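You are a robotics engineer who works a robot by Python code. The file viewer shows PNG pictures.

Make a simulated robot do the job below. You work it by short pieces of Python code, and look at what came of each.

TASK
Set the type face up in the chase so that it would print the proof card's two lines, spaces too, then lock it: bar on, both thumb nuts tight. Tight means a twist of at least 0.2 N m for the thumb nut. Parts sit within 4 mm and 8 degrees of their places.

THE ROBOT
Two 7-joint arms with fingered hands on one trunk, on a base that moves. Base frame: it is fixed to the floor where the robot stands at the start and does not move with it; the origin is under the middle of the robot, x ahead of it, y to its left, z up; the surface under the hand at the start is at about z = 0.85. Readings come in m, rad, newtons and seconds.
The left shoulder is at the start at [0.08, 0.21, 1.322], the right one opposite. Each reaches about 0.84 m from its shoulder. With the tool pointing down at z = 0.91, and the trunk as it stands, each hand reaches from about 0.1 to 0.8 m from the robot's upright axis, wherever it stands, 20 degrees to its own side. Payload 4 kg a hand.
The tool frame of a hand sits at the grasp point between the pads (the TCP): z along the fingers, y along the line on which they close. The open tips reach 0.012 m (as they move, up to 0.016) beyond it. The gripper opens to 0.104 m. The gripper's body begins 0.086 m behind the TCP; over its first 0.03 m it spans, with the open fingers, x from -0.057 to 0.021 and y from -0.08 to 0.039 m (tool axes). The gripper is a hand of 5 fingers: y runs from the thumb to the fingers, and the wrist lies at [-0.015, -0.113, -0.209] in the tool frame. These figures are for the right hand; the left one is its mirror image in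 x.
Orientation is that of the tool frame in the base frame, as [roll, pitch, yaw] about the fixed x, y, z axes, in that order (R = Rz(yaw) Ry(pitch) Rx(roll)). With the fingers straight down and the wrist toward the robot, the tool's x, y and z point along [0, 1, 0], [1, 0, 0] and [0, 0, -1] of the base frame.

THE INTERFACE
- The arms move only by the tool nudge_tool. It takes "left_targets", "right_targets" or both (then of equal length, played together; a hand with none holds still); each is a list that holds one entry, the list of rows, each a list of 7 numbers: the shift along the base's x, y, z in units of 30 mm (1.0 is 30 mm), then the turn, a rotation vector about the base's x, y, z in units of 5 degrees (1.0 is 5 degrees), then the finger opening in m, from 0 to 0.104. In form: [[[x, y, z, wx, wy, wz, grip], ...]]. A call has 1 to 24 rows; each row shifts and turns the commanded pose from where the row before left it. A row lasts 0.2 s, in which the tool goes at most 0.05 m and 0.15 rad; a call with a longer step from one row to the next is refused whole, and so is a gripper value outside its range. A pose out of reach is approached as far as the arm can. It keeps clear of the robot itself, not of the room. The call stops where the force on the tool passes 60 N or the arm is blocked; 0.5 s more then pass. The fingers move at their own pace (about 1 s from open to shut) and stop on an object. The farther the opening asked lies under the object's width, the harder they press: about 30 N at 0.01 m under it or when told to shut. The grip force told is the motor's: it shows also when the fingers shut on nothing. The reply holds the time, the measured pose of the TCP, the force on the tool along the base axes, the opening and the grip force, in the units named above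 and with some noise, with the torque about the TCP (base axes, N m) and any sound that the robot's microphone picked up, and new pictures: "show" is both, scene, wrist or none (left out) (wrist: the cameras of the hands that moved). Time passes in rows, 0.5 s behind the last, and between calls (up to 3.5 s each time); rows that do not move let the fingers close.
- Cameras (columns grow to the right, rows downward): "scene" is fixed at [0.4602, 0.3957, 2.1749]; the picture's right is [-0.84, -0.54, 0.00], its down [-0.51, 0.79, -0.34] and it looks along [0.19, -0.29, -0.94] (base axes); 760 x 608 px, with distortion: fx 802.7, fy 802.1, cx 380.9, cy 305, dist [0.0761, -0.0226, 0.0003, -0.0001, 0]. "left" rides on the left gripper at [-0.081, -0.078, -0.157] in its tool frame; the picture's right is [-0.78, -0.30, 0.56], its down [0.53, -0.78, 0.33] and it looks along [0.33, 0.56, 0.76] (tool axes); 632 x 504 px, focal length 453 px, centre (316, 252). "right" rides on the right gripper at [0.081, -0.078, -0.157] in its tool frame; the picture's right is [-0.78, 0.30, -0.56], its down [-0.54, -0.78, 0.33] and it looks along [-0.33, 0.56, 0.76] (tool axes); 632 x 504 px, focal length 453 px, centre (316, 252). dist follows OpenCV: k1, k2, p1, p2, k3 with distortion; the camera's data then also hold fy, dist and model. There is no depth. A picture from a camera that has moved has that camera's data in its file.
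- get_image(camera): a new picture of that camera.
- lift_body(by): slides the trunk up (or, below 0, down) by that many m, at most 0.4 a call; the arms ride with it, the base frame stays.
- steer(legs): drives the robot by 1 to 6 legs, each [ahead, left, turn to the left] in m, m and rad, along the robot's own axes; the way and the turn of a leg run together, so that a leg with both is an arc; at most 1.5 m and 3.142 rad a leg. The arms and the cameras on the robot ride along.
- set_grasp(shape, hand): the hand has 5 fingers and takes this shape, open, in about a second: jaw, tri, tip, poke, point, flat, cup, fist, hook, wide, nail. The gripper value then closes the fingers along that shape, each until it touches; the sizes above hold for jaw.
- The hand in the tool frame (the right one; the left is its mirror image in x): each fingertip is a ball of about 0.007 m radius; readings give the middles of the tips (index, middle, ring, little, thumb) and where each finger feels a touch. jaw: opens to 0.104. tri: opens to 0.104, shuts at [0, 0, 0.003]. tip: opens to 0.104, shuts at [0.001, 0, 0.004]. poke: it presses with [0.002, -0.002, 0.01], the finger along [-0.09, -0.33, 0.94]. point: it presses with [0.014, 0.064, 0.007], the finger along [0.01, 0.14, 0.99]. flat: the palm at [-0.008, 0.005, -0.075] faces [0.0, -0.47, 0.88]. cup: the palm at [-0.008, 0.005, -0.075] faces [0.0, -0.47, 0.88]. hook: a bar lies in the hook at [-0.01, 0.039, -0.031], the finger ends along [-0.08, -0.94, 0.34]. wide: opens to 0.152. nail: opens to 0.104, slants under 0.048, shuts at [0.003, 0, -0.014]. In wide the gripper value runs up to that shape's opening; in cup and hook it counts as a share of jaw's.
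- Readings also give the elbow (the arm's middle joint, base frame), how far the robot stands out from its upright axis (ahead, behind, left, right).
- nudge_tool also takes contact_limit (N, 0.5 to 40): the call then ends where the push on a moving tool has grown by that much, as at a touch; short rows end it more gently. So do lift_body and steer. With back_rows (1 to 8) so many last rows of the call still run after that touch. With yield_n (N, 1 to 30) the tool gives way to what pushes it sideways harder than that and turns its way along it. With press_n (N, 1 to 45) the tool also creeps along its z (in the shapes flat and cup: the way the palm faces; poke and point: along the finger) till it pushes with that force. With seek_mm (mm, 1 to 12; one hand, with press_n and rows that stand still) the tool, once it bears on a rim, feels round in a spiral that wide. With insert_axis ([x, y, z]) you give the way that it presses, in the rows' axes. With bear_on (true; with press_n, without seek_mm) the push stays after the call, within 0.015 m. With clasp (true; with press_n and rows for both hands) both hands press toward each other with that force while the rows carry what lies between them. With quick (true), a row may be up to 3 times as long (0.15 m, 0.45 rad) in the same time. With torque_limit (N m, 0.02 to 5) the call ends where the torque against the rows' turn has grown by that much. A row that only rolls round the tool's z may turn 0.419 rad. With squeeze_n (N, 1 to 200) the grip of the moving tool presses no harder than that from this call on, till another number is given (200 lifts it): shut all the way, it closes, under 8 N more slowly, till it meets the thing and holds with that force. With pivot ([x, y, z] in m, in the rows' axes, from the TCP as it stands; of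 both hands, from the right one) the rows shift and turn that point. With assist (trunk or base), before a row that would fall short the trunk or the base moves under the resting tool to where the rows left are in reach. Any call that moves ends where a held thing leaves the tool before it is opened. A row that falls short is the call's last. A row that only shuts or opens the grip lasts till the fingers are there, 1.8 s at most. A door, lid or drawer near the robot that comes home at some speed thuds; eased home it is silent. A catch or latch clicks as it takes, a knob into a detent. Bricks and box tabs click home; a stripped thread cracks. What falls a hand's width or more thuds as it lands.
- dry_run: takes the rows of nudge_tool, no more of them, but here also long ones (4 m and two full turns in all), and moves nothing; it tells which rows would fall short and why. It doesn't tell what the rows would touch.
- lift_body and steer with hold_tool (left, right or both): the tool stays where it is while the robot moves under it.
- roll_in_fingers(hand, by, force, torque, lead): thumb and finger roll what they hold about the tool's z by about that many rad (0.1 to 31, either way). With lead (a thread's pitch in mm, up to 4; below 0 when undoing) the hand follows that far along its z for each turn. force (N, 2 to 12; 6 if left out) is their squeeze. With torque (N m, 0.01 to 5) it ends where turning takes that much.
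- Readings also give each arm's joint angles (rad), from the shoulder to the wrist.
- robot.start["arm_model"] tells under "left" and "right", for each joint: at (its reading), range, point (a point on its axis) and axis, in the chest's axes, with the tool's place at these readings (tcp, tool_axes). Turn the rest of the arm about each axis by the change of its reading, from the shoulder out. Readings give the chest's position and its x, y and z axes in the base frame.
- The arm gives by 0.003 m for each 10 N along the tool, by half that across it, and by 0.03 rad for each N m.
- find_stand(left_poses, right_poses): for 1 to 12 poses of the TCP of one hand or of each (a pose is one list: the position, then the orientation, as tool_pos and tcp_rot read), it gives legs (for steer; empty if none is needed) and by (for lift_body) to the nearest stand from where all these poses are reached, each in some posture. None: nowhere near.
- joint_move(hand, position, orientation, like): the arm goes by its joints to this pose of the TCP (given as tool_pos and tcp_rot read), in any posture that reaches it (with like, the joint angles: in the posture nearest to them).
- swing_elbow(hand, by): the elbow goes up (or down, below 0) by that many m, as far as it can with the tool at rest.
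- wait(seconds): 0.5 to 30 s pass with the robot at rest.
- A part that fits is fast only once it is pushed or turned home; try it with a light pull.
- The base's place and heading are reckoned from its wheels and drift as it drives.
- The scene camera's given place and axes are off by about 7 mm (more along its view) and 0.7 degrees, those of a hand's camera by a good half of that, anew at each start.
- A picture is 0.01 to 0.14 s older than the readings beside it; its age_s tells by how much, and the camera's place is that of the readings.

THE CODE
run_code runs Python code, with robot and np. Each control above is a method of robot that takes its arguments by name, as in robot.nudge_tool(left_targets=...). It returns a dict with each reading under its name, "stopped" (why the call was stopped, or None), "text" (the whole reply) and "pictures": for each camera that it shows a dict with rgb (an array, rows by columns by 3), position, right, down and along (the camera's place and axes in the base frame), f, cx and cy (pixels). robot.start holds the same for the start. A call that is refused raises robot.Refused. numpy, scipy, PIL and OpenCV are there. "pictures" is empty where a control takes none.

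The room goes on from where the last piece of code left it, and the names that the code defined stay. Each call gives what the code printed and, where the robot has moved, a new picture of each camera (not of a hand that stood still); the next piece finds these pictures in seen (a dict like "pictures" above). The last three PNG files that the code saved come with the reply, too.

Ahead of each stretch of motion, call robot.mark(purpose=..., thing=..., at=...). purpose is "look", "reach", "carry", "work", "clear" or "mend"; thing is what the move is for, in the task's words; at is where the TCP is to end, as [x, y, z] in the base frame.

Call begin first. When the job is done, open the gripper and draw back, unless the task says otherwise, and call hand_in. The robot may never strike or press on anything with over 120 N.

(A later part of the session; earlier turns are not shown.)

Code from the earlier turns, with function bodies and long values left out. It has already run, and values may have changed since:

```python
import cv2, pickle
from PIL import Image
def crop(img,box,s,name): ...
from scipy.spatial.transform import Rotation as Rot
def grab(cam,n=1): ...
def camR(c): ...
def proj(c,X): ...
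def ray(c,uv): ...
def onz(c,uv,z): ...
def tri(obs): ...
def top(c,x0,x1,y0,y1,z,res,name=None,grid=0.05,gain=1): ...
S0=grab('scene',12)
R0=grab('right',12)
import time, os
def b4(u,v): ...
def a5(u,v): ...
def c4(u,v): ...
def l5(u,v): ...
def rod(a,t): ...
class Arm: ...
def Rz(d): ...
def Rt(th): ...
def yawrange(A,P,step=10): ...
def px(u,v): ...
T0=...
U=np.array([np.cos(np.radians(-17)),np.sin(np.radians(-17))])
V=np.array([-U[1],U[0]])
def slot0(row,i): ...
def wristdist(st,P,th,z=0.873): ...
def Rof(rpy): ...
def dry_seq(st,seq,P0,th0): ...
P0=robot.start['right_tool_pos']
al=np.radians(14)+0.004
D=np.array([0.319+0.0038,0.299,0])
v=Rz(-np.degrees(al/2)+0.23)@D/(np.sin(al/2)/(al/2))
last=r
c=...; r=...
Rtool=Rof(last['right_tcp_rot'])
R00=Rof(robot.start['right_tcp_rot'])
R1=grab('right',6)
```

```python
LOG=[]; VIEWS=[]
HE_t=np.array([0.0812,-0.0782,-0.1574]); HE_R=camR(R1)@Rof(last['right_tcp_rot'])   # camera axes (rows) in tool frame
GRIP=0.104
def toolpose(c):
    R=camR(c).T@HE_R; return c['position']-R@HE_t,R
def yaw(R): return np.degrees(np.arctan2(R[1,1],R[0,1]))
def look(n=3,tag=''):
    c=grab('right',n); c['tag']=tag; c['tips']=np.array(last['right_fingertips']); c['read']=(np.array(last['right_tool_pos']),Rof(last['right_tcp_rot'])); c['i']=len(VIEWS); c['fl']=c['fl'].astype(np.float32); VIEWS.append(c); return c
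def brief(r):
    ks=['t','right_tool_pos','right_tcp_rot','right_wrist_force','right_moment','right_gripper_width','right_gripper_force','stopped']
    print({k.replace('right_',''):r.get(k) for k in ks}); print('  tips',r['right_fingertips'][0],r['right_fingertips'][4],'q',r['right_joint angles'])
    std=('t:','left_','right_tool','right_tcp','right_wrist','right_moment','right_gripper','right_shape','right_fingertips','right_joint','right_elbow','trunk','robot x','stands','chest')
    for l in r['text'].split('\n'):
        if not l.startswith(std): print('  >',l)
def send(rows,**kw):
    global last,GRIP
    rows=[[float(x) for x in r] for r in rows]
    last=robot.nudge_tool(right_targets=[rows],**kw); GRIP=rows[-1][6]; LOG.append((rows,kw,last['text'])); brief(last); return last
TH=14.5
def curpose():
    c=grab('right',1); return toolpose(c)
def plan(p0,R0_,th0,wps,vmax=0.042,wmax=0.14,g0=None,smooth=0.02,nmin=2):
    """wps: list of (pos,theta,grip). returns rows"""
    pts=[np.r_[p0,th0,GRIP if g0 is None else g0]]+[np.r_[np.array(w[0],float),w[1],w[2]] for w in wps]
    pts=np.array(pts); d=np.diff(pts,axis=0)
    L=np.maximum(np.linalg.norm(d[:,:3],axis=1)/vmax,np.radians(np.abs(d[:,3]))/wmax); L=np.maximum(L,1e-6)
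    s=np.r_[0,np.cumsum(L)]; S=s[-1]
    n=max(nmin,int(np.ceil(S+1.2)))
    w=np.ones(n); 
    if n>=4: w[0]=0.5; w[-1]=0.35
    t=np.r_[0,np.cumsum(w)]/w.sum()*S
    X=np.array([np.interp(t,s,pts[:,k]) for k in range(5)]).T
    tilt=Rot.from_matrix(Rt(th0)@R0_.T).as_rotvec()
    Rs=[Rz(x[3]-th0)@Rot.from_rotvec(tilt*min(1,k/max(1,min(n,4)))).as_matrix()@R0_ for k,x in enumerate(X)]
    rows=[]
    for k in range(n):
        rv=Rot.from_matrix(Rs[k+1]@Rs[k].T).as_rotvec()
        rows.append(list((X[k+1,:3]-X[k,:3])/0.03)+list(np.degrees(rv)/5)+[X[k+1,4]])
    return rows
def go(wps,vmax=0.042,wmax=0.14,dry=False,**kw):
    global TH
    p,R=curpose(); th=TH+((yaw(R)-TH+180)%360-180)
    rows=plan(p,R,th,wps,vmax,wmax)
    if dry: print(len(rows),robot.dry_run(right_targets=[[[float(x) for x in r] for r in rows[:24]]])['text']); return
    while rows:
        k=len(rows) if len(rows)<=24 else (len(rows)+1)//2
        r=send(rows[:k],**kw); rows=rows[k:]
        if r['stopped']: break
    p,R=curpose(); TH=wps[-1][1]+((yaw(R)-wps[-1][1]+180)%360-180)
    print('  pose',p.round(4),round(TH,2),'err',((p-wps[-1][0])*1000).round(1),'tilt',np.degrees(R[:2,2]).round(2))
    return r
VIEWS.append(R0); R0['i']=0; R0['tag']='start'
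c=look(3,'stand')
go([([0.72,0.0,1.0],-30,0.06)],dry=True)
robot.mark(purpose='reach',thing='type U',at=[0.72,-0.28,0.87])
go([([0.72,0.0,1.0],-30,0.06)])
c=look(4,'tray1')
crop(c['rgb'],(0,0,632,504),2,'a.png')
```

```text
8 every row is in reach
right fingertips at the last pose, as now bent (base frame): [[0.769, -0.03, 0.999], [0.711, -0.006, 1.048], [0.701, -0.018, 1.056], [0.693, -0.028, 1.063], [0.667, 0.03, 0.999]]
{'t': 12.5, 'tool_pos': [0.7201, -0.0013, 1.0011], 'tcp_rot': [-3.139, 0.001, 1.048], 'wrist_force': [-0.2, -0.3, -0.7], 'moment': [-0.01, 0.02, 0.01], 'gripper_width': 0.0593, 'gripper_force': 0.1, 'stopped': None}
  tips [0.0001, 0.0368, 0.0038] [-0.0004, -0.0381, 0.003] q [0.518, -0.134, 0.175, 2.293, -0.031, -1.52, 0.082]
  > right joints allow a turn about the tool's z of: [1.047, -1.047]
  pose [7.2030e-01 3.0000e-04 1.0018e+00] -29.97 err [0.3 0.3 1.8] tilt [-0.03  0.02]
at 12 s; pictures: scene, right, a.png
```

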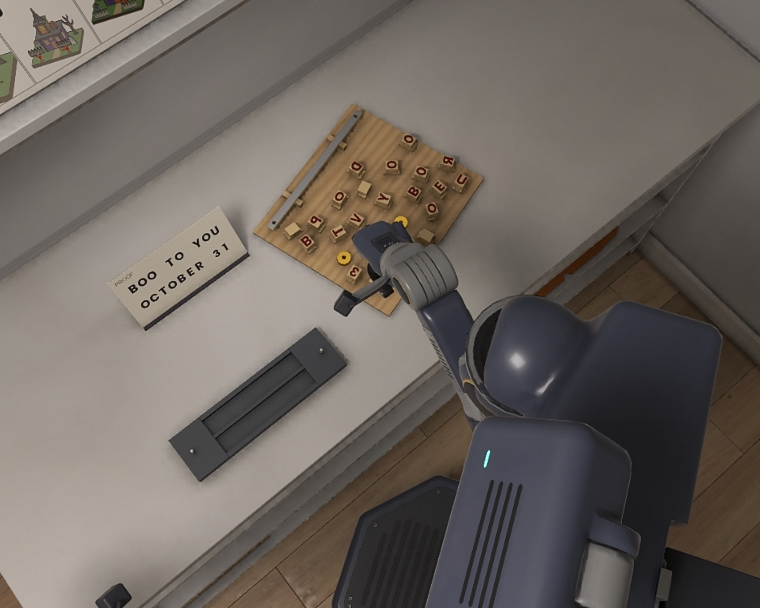

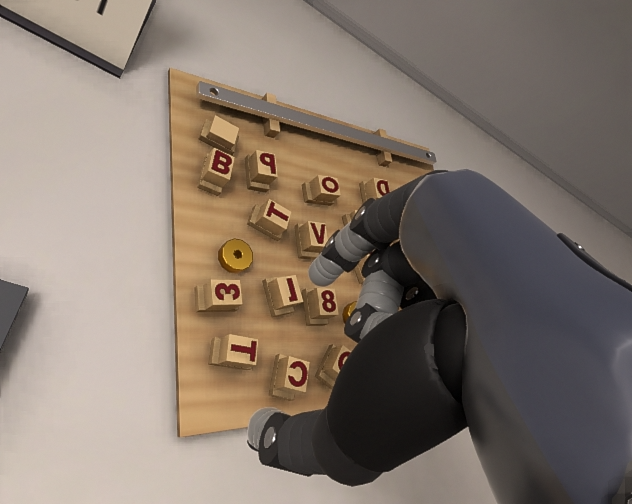

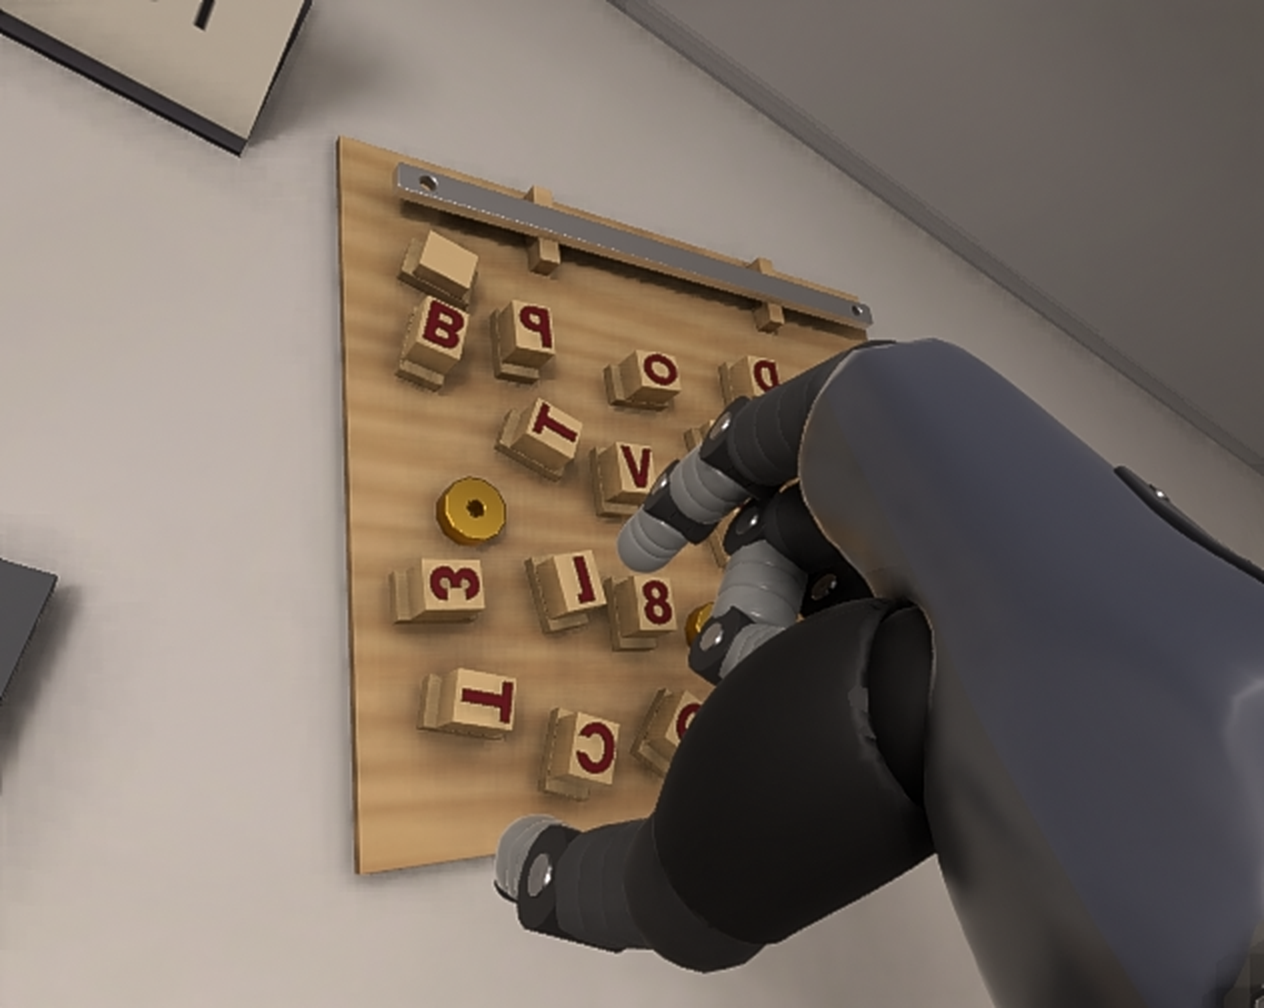

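```python
np.set_printoptions(suppress=True,linewidth=160)
go([([0.70,-0.2,0.975],-68,0.042)])
c=look(4,'tray2')
crop(c['rgb'],(0,0,632,504),2,'a.png')
```

```text
{'t': 14.3, 'tool_pos': [0.6993, -0.2016, 0.9738], 'tcp_rot': [3.139, 0.002, 0.382], 'wrist_force': [0.4, 0.0, 1.1], 'moment': [-0.01, -0.01, -0.02], 'gripper_width': 0.0442, 'gripper_force': 0.1, 'stopped': None}
  tips [0.0002, 0.0288, 0.004] [-0.0002, -0.0294, 0.0031] q [0.75, 0.206, 0.419, 1.878, -0.236, -1.431, 0.208]
  > right joints allow a turn about the tool's z of: [3.142, -3.84]
  pose [ 0.6989 -0.2017  0.975 ] -68.1 err [-1.1 -1.7  0. ] tilt [ 0.07 -0.15]
at 14 s; pictures: scene, right, a.png
```

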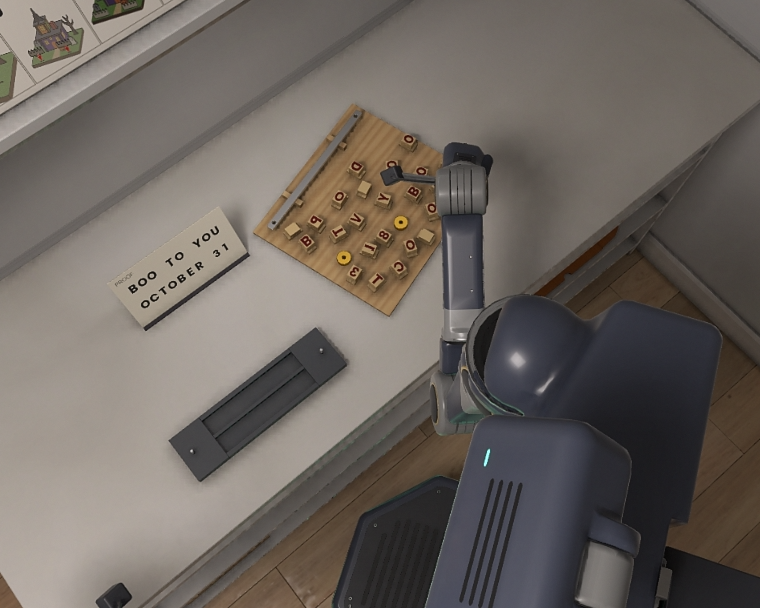

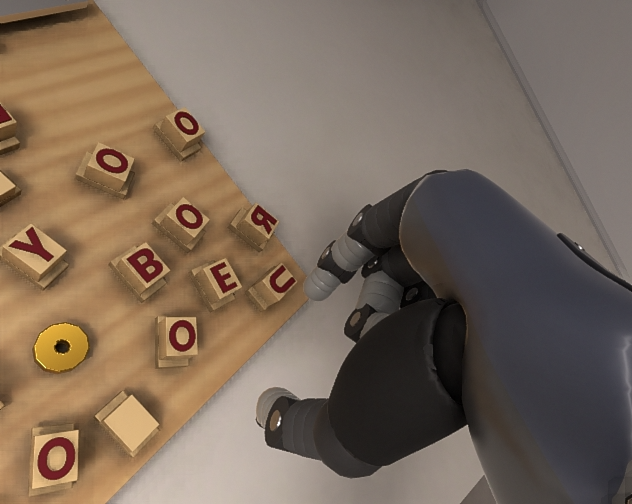

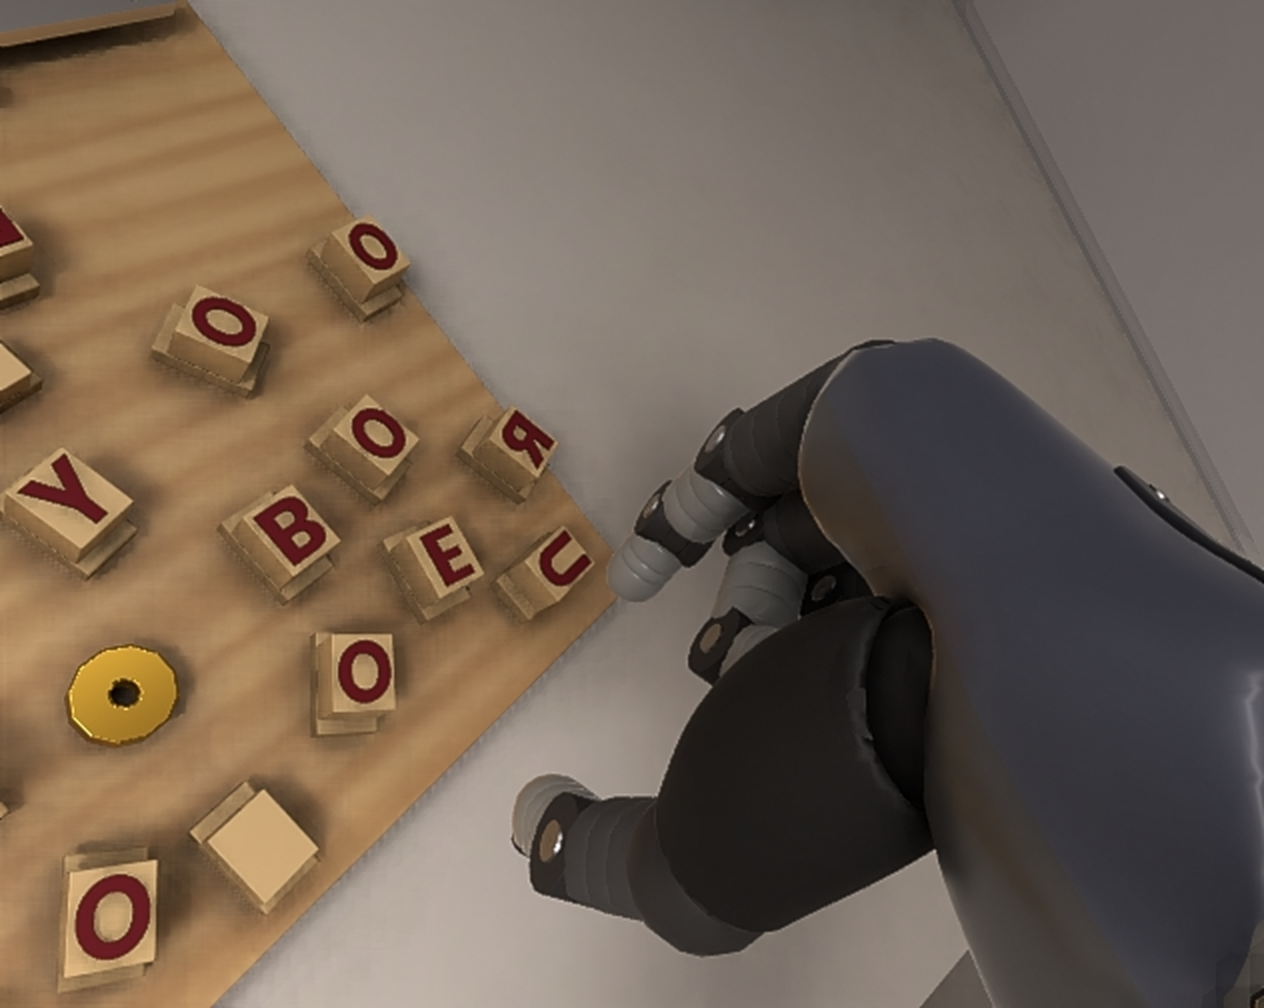

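```python
from scipy.optimize import least_squares
from scipy import ndimage as ndi
def redness(c):
    f=c['fl']; return np.clip(((f[...,0]-f[...,1])/(f[...,0]+f[...,1]+10)-0.17)/0.2,0,1)
def blobs(c):
    rd=redness(c); m=rd>0.5
    m&=(c['fl'][...,2]>0.75*c['fl'][...,1])
    lab,n=ndi.label(m,np.ones((3,3))); out=[]
    for k in range(1,n+1):
        mk=lab==k
        if mk.sum()<20: continue
        md=ndi.binary_dilation(mk,iterations=1); w=rd*md
        v,u=np.nonzero(md); ww=w[v,u]
        d=ray(c,np.c_[u,v]); X=onz(c,np.c_[u,v],0.873); ww=ww*np.abs(d@c['along'])**3/np.abs(d[:,2])**3
        Xc=(X*ww[:,None]).sum(0)/ww.sum(); out.append((Xc,proj(c,Xc),mk.sum()))
    return out
OBS={}
for vi,c in [(0,VIEWS[0]),(2,VIEWS[2]),(3,VIEWS[3]),('S',S0)]:
    bl=blobs(c); off=np.zeros(2)
    names=[k for k in T0 if not k.startswith('sp')]; TP=np.array([T0[k][0] for k in names])
    B=np.array([b[0][:2] for b in bl])
    best=min(((np.minimum(np.linalg.norm(B[:,None]+[dx,dy]-TP,axis=2).min(1),0.012).sum(),dx,dy) for dx in np.arange(-.03,.03,.002) for dy in np.arange(-.03,.03,.002)))
    off=np.array(best[1:]); print(vi,off,len(bl))
    for b in bl:
        d=np.linalg.norm(b[0][:2]+off-TP,axis=1)
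        if d.min()<0.012: OBS[(vi,names[d.argmin()])]=b[1]
    print([k[1] for k in OBS if k[0]==vi])
```

```text
0 [0.012 0.   ] 1
['T2']
2 [ 0.01  -0.002] 10
['B1', 'P', 'T1', 'V', '1', '3', '8', 'T2', 'Oe', 'C']
3 [ 0.008 -0.004] 11
['D', 'Oc', 'Ob', 'Od', 'R', 'Y', 'B2', 'E', 'U', 'Of', 'Oe']
Traceback (most recent call last):
  File "code11", line 23, in <module>
    best=min(((np.minimum(np.linalg.norm(B[:,None]+[dx,dy]-TP,axis=2).min(1),0.012).sum(),dx,dy) for dx in np.arange(-.03,.03,.002) for dy in np.arange(-.03,.03,.002)))
  File "code11", line 23, in <genexpr>
    best=min(((np.minimum(np.linalg.norm(B[:,None]+[dx,dy]-TP,axis=2).min(1),0.012).sum(),dx,dy) for dx in np.arange(-.03,.03,.002) for dy in np.arange(-.03,.03,.002)))
                                         ~~~~~~~~~~~~~~~~~^~~
ValueError: operands could not be broadcast together with shapes (0,2) (21,2)
at 14 s; pictures: none, as the robot has not moved
```

```python
def gb(c):
    f=c['fl']; return (f[...,0]-2*f[...,1]+f[...,2])/(f.sum(-1)/3+15)
for c,n in[(VIEWS[0],'a.png'),(VIEWS[3],'b.png'),(S0,'c.png')]:
    g=gb(c); print(np.percentile(g,[1,50,90,99,99.5,99.9])); Image.fromarray(np.clip(g*255+60,0,255).astype(np.uint8)).save(n)
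```

```text
[-0.17373316  0.01608245  0.10169498  0.19206224  0.23510307  0.84063157]
[-0.08024235  0.01460743  0.1         0.92685204  1.14742696  1.21679942]
[-0.05983398  0.00634911  0.03602058  0.11829245  0.13677349  0.47957999]
at 14 s; pictures: a.png, b.png, c.png
```

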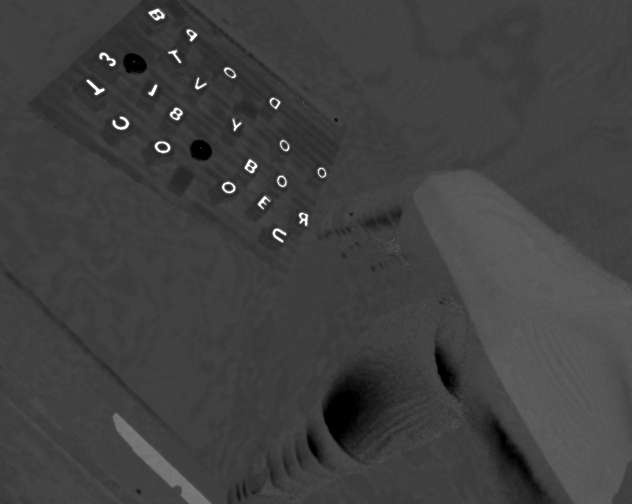

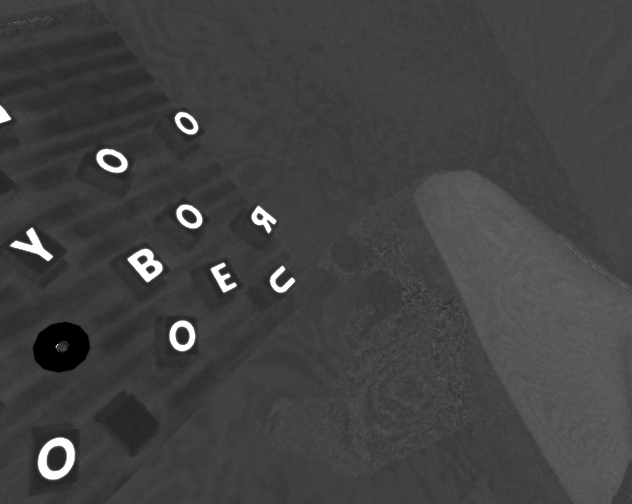

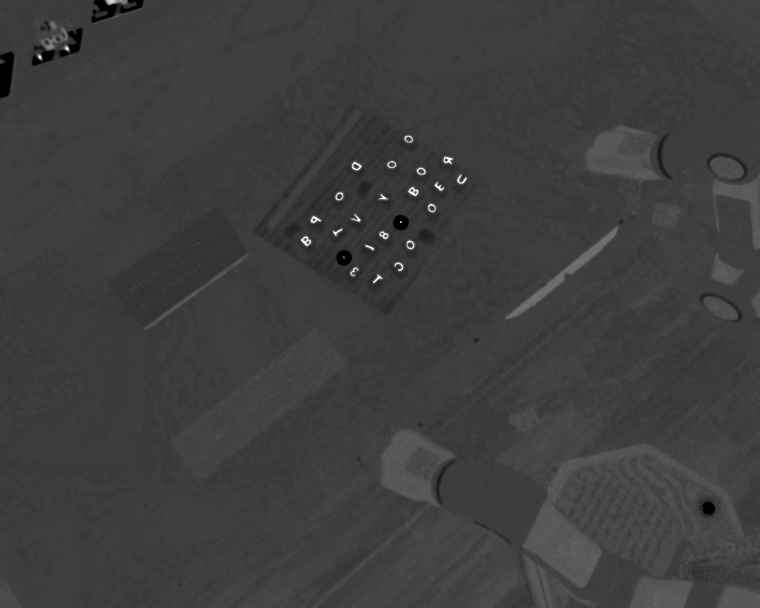

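```python
def redness(c): return np.clip((gb(c)-0.15)/0.75,0,1)
def blobs(c,z=0.873):
    rd=redness(c); m=rd>0.22
    lab,n=ndi.label(m,np.ones((3,3))); out=[]
    for k,sl in enumerate(ndi.find_objects(lab),1):
        mk=lab==k
        if mk.sum()<20 or mk.sum()>5000: continue
        md=ndi.binary_dilation(mk,iterations=1); w=rd*md
        v,u=np.nonzero(md); ww=w[v,u]
        d=ray(c,np.c_[u,v]); X=onz(c,np.c_[u,v],z); ww=ww*np.abs(d@c['along'])**3/np.abs(d[:,2])**3
        Xc=(X*ww[:,None]).sum(0)/ww.sum(); out.append((Xc,proj(c,Xc),mk.sum()))
    return out
OBS={}
names=[k for k in T0 if not k.startswith('sp')]; TP=np.array([T0[k][0] for k in names])
for vi,c in [(0,VIEWS[0]),(2,VIEWS[2]),(3,VIEWS[3]),('S',S0)]:
    bl=blobs(c); B=np.array([b[0][:2] for b in bl])
    best=min(((np.minimum(np.linalg.norm(B[:,None]+[dx,dy]-TP,axis=2).min(1),0.012).sum(),dx,dy) for dx in np.arange(-.03,.04,.002) for dy in np.arange(-.03,.03,.002)))
    off=np.array(best[1:])
    for b in bl:
        d=np.linalg.norm(b[0][:2]+off-TP,axis=1)
        if d.min()<0.012: OBS[(vi,names[d.argmin()])]=b[1]
    print(vi,off,[k[1] for k in OBS if k[0]==vi])
for k in [(2,'Oe'),(2,'D'),(3,'D')]: OBS.pop(k,None)
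def adj(c,he=None,w=None,base=None):
    """he: 6 (dt in camera axes, rotvec in camera axes); w: 6 world correction about camera; base: (dx,dy,dyaw)"""
    R=camR(c); p=np.array(c['position'],float)
    if he is not None:
        p=p+R.T@he[:3]; R=Rot.from_rotvec(he[3:6]).as_matrix()@R
    if w is not None:
        p=p+w[:3]; R=R@Rot.from_rotvec(w[3:6]).as_matrix().T
    if base is not None:
        Q=Rz(np.degrees(base[2])); p=Q@p+[base[0],base[1],0]; R=R@Q.T
    d={k:c[k] for k in c if k in('f','fy','cx','cy','dist','fl','rgb','tips','tag','i')}; d.update(position=p,right=R[0],down=R[1],along=R[2]); return d
def res(x,show=False):
    he=x[:6]; base=x[6:9]; sc=x[9:15]; z=x[15]; P=x[16:16+2*len(names)].reshape(-1,2); pv=x[16+2*len(names):].reshape(-1,6)
    cams={0:adj(VIEWS[0],he,pv[0],base),2:adj(VIEWS[2],he,pv[1]),3:adj(VIEWS[3],he,pv[2]),'S':adj(S0,None,sc)}
    r=[(proj(cams[v],np.r_[P[names.index(n)],z])-uv)/0.2 for (v,n),uv in OBS.items()]
    if show:
        for v in cams: print(v,np.std([a*0.2 for a,k in zip(r,OBS) if k[0]==v]))
    return np.r_[np.ravel(r),he[:3]/0.003,he[3:]/0.006,base/[0.01,0.01,0.02],sc[:3]/0.015,sc[3:]/0.02,(pv/[3e-4,3e-4,3e-4,5e-4,5e-4,5e-4]).ravel()]
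x0=np.r_[np.zeros(15),0.873,TP.ravel(),np.zeros(18)]
s=least_squares(res,x0,x_scale=1e-3,loss='soft_l1',f_scale=2); x=s.x; res(x,True)
cov=np.linalg.inv(s.jac.T@s.jac); sd=np.sqrt(np.diag(cov))
print('he',x[:6].round(4),sd[:6].round(4)); print('base',x[6:9].round(4),'scene',x[9:15].round(4),'z',x[15],sd[15]); print(x[-18:].reshape(3,6).round(4))
HE=x[:6].copy(); BASE0=x[6:9].copy(); SC=x[9:15].copy(); GZ=x[15]; GP=dict(zip(names,x[16:16+2*len(names)].reshape(-1,2)))
print({k:v.round(4).tolist() for k,v in GP.items()})
```

```text
0 [ 0.012 -0.004] ['B1', 'P', 'T1', '3', 'Oa', 'V', 'T2', '1', 'D', '8', 'C', 'Y', 'Ob', 'Oe', 'B2', 'Oc', 'Od', 'Of', 'E', 'R', 'U']
2 [ 0.01  -0.002] ['B1', 'P', 'Oa', 'D', 'T1', 'V', '1', '3', '8', 'T2', 'Oe', 'C']
3 [ 0.008 -0.004] ['D', 'Oc', 'Ob', 'Od', 'R', 'Y', 'B2', 'E', 'U', 'Of', 'Oe']
S [-0.006  0.012] ['Oc', 'R', 'Ob', 'D', 'Od', 'U', 'E', 'B2', 'Oa', 'Of', 'V', 'P', 'T1', '8', 'B1', 'Oe', 'C', '3', 'T2']
0 0.11963735689428055
2 0.1227952783113432
3 0.07448757062241806
S 0.19487852425499608
he [ 0.003   0.0011  0.0007 -0.002  -0.0015  0.0019] [0.0023 0.0017 0.0026 0.003  0.0022 0.0039]
base [ 0.003   0.0038 -0.0024] scene [ 0.0017 -0.0001 -0.0183  0.0019  0.0106  0.0011] z 0.8790667203493512 0.003409220232617891
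[[ 0.      0.      0.0001 -0.     -0.0001 -0.    ]
 [ 0.     -0.      0.      0.      0.     -0.    ]
 [-0.      0.     -0.0001  0.      0.      0.0001]]
{'B1': [0.8755, -0.0256], 'Oa': [0.8752, -0.129], 'T1': [0.8398, -0.0692], 'Y': [0.8089, -0.1692], 'Ob': [0.8314, -0.2335], 'Oc': [0.8338, -0.2947], '3': [0.7742, -0.0228], '1': [0.7758, -0.0757], 'B2': [0.7697, -0.2088], 'Od': [0.7796, -0.2509], 'R': [0.7512, -0.2961], 'T2': [0.7329, -0.0339], 'C': [0.7139, -0.0736], 'Oe': [0.7194, -0.1179], 'Of': [0.7251, -0.1987], 'E': [0.7365, -0.2413], 'U': [0.7101, -0.2749], 'P': [0.8857, -0.068], 'D': [0.883, -0.196], 'V': [0.8255, -0.1091], '8': [0.768, -0.1087]}
at 14 s; pictures: none, as the robot has not moved
```

```python
def zoom(c,box,s,gain=1.3):
    x0,y0,x1,y1=box; M=np.array([[s,0,-(x0)*s+(s-1)/2],[0,s,-(y0)*s+(s-1)/2]],float)
    im=cv2.warpAffine(np.clip(c['fl']*gain,0,255).astype(np.uint8),M,((x1-x0)*s,(y1-y0)*s),flags=cv2.INTER_CUBIC)
    return im,(lambda uv:(np.asarray(uv)-[x0,y0])*s+(s-1)/2)
def pl(im,pts,col=(0,255,0),closed=False):
    cv2.polylines(im,[np.round(np.asarray(pts)*16).astype(np.int32)],closed,col,1,cv2.LINE_AA,4)
def ball(c,X,r):
    d=X-c['position']; L=np.linalg.norm(d); d=d/L; a=np.cross(d,[0.3,0.2,1]); a/=np.linalg.norm(a); b=np.cross(d,a); t=np.linspace(0,2*np.pi,60)
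    return proj(c,X-d*r*r/L+r*np.sqrt(1-r*r/L/L)*(np.outer(np.cos(t),a)+np.outer(np.sin(t),b)))
ims=[]
for vi in(1,2,3):
    c=VIEWS[vi]; p,R=toolpose(c); ca=adj(c,HE); col=[]
    for k in(0,4):
        X=p+R@c['tips'][k]; uv=proj(ca,X); b=(int(uv[0])-25,int(uv[1])-30,int(uv[0])+35,int(uv[1])+30)
        im,f=zoom(c,b,8,1.5); pl(im,f(ball(ca,X,0.007))); pl(im,f(ball(c,X,0.007)),(255,0,0)); col.append(im)
    ims.append(np.vstack(col))
Image.fromarray(np.hstack(ims)).save('a.png')
for c in VIEWS[1:]:
    p,R=toolpose(c); print((R.T@(c['read'][0]-p)*1000).round(1),np.degrees(Rot.from_matrix(R.T@c['read'][1]).as_rotvec()).round(2))
```

```text
[ 0.2 -0.8  0.1] [-0.  0. -0.]
[-1.5  0.6  0.7] [ 0.12 -0.06 -0.02]
[0.4 0.1 1.2] [ 0.02 -0.12  0.02]
at 14 s; pictures: a.png
```

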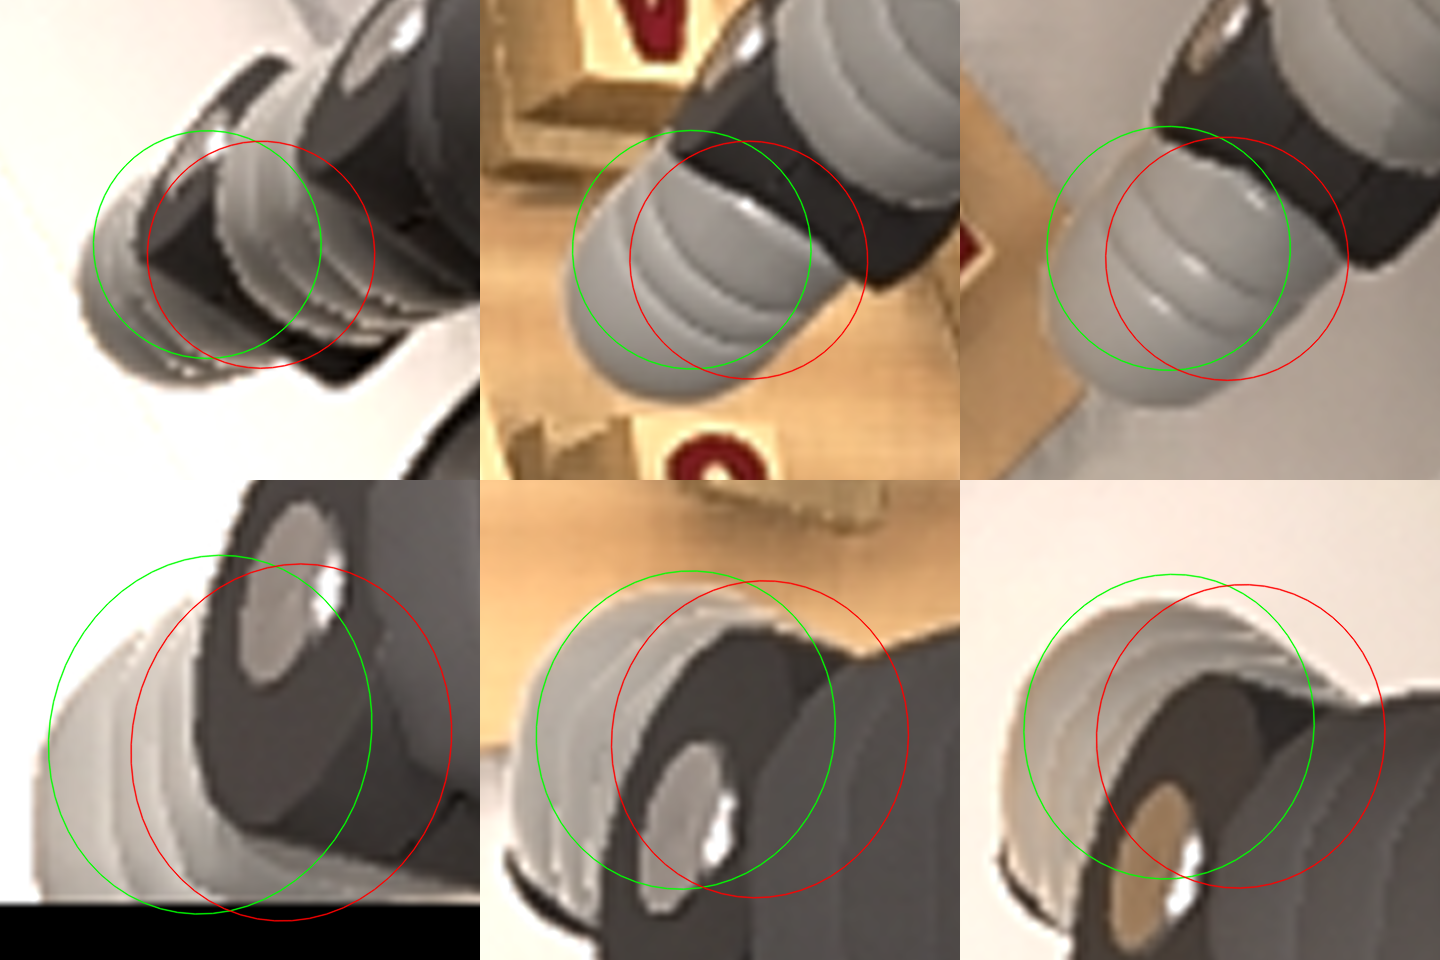

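```python
SIL=[]
raw={(1,0):[(78,280),(100,345),(180,389),(140,375)],(2,0):[(565,290),(590,365),(675,403),(630,392),(750,372)],(3,0):[(1042,295),(1075,370),(1160,408),(1235,378)],
     (1,4):[(33,790),(60,710)],(2,4):[(513,760),(530,690),(590,612),(690,584)],(3,4):[(1002,760),(1020,690),(1070,628),(1160,600)]}
for (vi,k),pts in raw.items():
    c=VIEWS[vi]; p,R=toolpose(c); ca=adj(c,HE); X=p+R@c['tips'][k]; uv=proj(ca,X); b=np.array([int(uv[0])-25,int(uv[1])-30])
    o=np.array([(vi-1)*480,0 if k==0 else 480])
    SIL.append((vi,k,X,(np.array(pts)-o-3.5)/8+b))
def silres(he,rad):
    out=[]
    for vi,k,X,uv in SIL:
        ca=adj(VIEWS[vi],he); d=ray(ca,uv); out+=list((np.linalg.norm(np.cross(d,X-ca['position']),axis=1)-rad[k//4])/0.0006)
    return np.r_[out,(rad-0.007)/0.0005]
s=least_squares(lambda x:np.r_[res(x[:-2]),silres(x[:6],x[-2:])],np.r_[x,0.007,0.007],x_scale=1e-3,loss='soft_l1',f_scale=2); x=s.x[:-2]; res(x,True)
cov=np.linalg.inv(s.jac.T@s.jac); sd=np.sqrt(np.diag(cov))
print('he',x[:6].round(4),sd[:6].round(4),'rad',s.x[-2:]); print('base',x[6:9].round(4),'scene',x[9:15].round(4),'z',x[15],sd[15]); print(silres(x[:6],s.x[-2:]).round(1))
HE=x[:6].copy(); BASE0=x[6:9].copy(); SC=x[9:15].copy(); GZ=x[15]; GP=dict(zip(names,x[16:16+2*len(names)].reshape(-1,2)))
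# ---- block model
DIM=dict(w=0.018,lb=0.022,lf=0.030,H=0.022,hf=0.008,Hs=0.016)
def type_boxes(sp,D=None):
    D=D or DIM; H=D['Hs'] if sp else D['H']
    return [(np.array([-D['lf']/2,-D['w']/2,0]),np.array([D['lf']/2,D['w']/2,D['hf']])),(np.array([-D['lb']/2,-D['w']/2,D['hf']]),np.array([D['lb']/2,D['w']/2,H]))]
def type_edges(sp,D=None):
    D=D or DIM; H=D['Hs'] if sp else D['H']; a,b,w,h=D['lf']/2,D['lb']/2,D['w']/2,D['hf']
    pr=[(-a,0),(a,0),(a,h),(b,h),(b,H),(-b,H),(-b,h),(-a,h)]; E=[]
    for i in range(8):
        p,q=pr[i],pr[(i+1)%8]
        for y in(-w,w): E.append([[p[0],y,p[1]],[q[0],y,q[1]]])
        E.append([[p[0],-w,p[1]],[p[0],w,p[1]]])
    return np.array(E)
def hidden(cpos,X,objs):
    """objs: list of (R,t,boxes)"""
    hid=np.zeros(len(X),bool)
    for R,t,bxs in objs:
        o=(X-t)@R; d=(cpos-X)@R; d=np.where(np.abs(d)<1e-9,1e-9,d)
        for lo,hi in bxs:
            t1=(lo+5e-5-o)/d; t2=(hi-5e-5-o)/d
            tn=np.minimum(t1,t2).max(1); tf=np.maximum(t1,t2).min(1)
            hid|=(tn<tf)&(tf>0)&(tn<1)
    return hid
TZ=GZ-DIM['H']
POSE={}
for k,(p,ph) in T0.items():
    POSE[k]=np.r_[GP[k] if k in GP else onz(adj(S0,None,SC),[proj(S0,np.r_[p-[-0.006,0.012],0.873])],GZ-0.006)[0][:2],ph]
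def objs_of(keys=None): return [(Rz(POSE[k][2]),np.r_[POSE[k][:2],TZ],type_boxes(k.startswith('sp'))) for k in (keys or POSE)]
def draw(im,f,c,E,objs,col=(0,255,0)):
    t=np.linspace(0,1,13)[:,None]
    for a,b in E:
        X=a+(b-a)*t; v=~hidden(c['position'],X,objs); uv=f(proj(c,X))
        if ((X-c['position'])@c['along']).min()<0.02 or np.abs(uv).max()>1e4: continue
        for i in range(12):
            if v[i] and v[i+1]: pl(im,uv[i:i+2],col)
def wedges(k): return type_edges(k.startswith('sp'))@Rz(POSE[k][2]).T+np.r_[POSE[k][:2],TZ]
def showtypes(c,box,s,name):
    im,f=zoom(c,box,s); ob=objs_of()
    for k in POSE: draw(im,f,c,wedges(k),ob)
    Image.fromarray(im).save(name)
showtypes(adj(VIEWS[3],HE),(0,90,330,504),4,'a.png'); showtypes(adj(VIEWS[2],HE),(160,90,400,420),4,'b.png')
```

```text
0 0.12106852187906425
2 0.1274653454314815
3 0.07438975656685393
S 0.19502626766688486
he [ 0.0036 -0.0007 -0.001  -0.0025 -0.0018  0.0017] [0.0005 0.0005 0.0014 0.002  0.0018 0.0024] rad [0.00708844 0.00736629]
base [ 0.0025  0.0026 -0.0027] scene [ 0.0013  0.0006 -0.0127  0.0024  0.0099  0.001 ] z 0.880499425175413 0.0014207738928558003
[ 0.2  0.2 -0.1 -0.2 -0.5  0.3  0.2  0.2 -0.4 -0.7 -0.   0.6  0.4  0.  -1.3  0.5  0.4  0.6  0.5  0.4  0.1 -0.  -0.4  0.2  0.7]
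at 14 s; pictures: a.png, b.png
```

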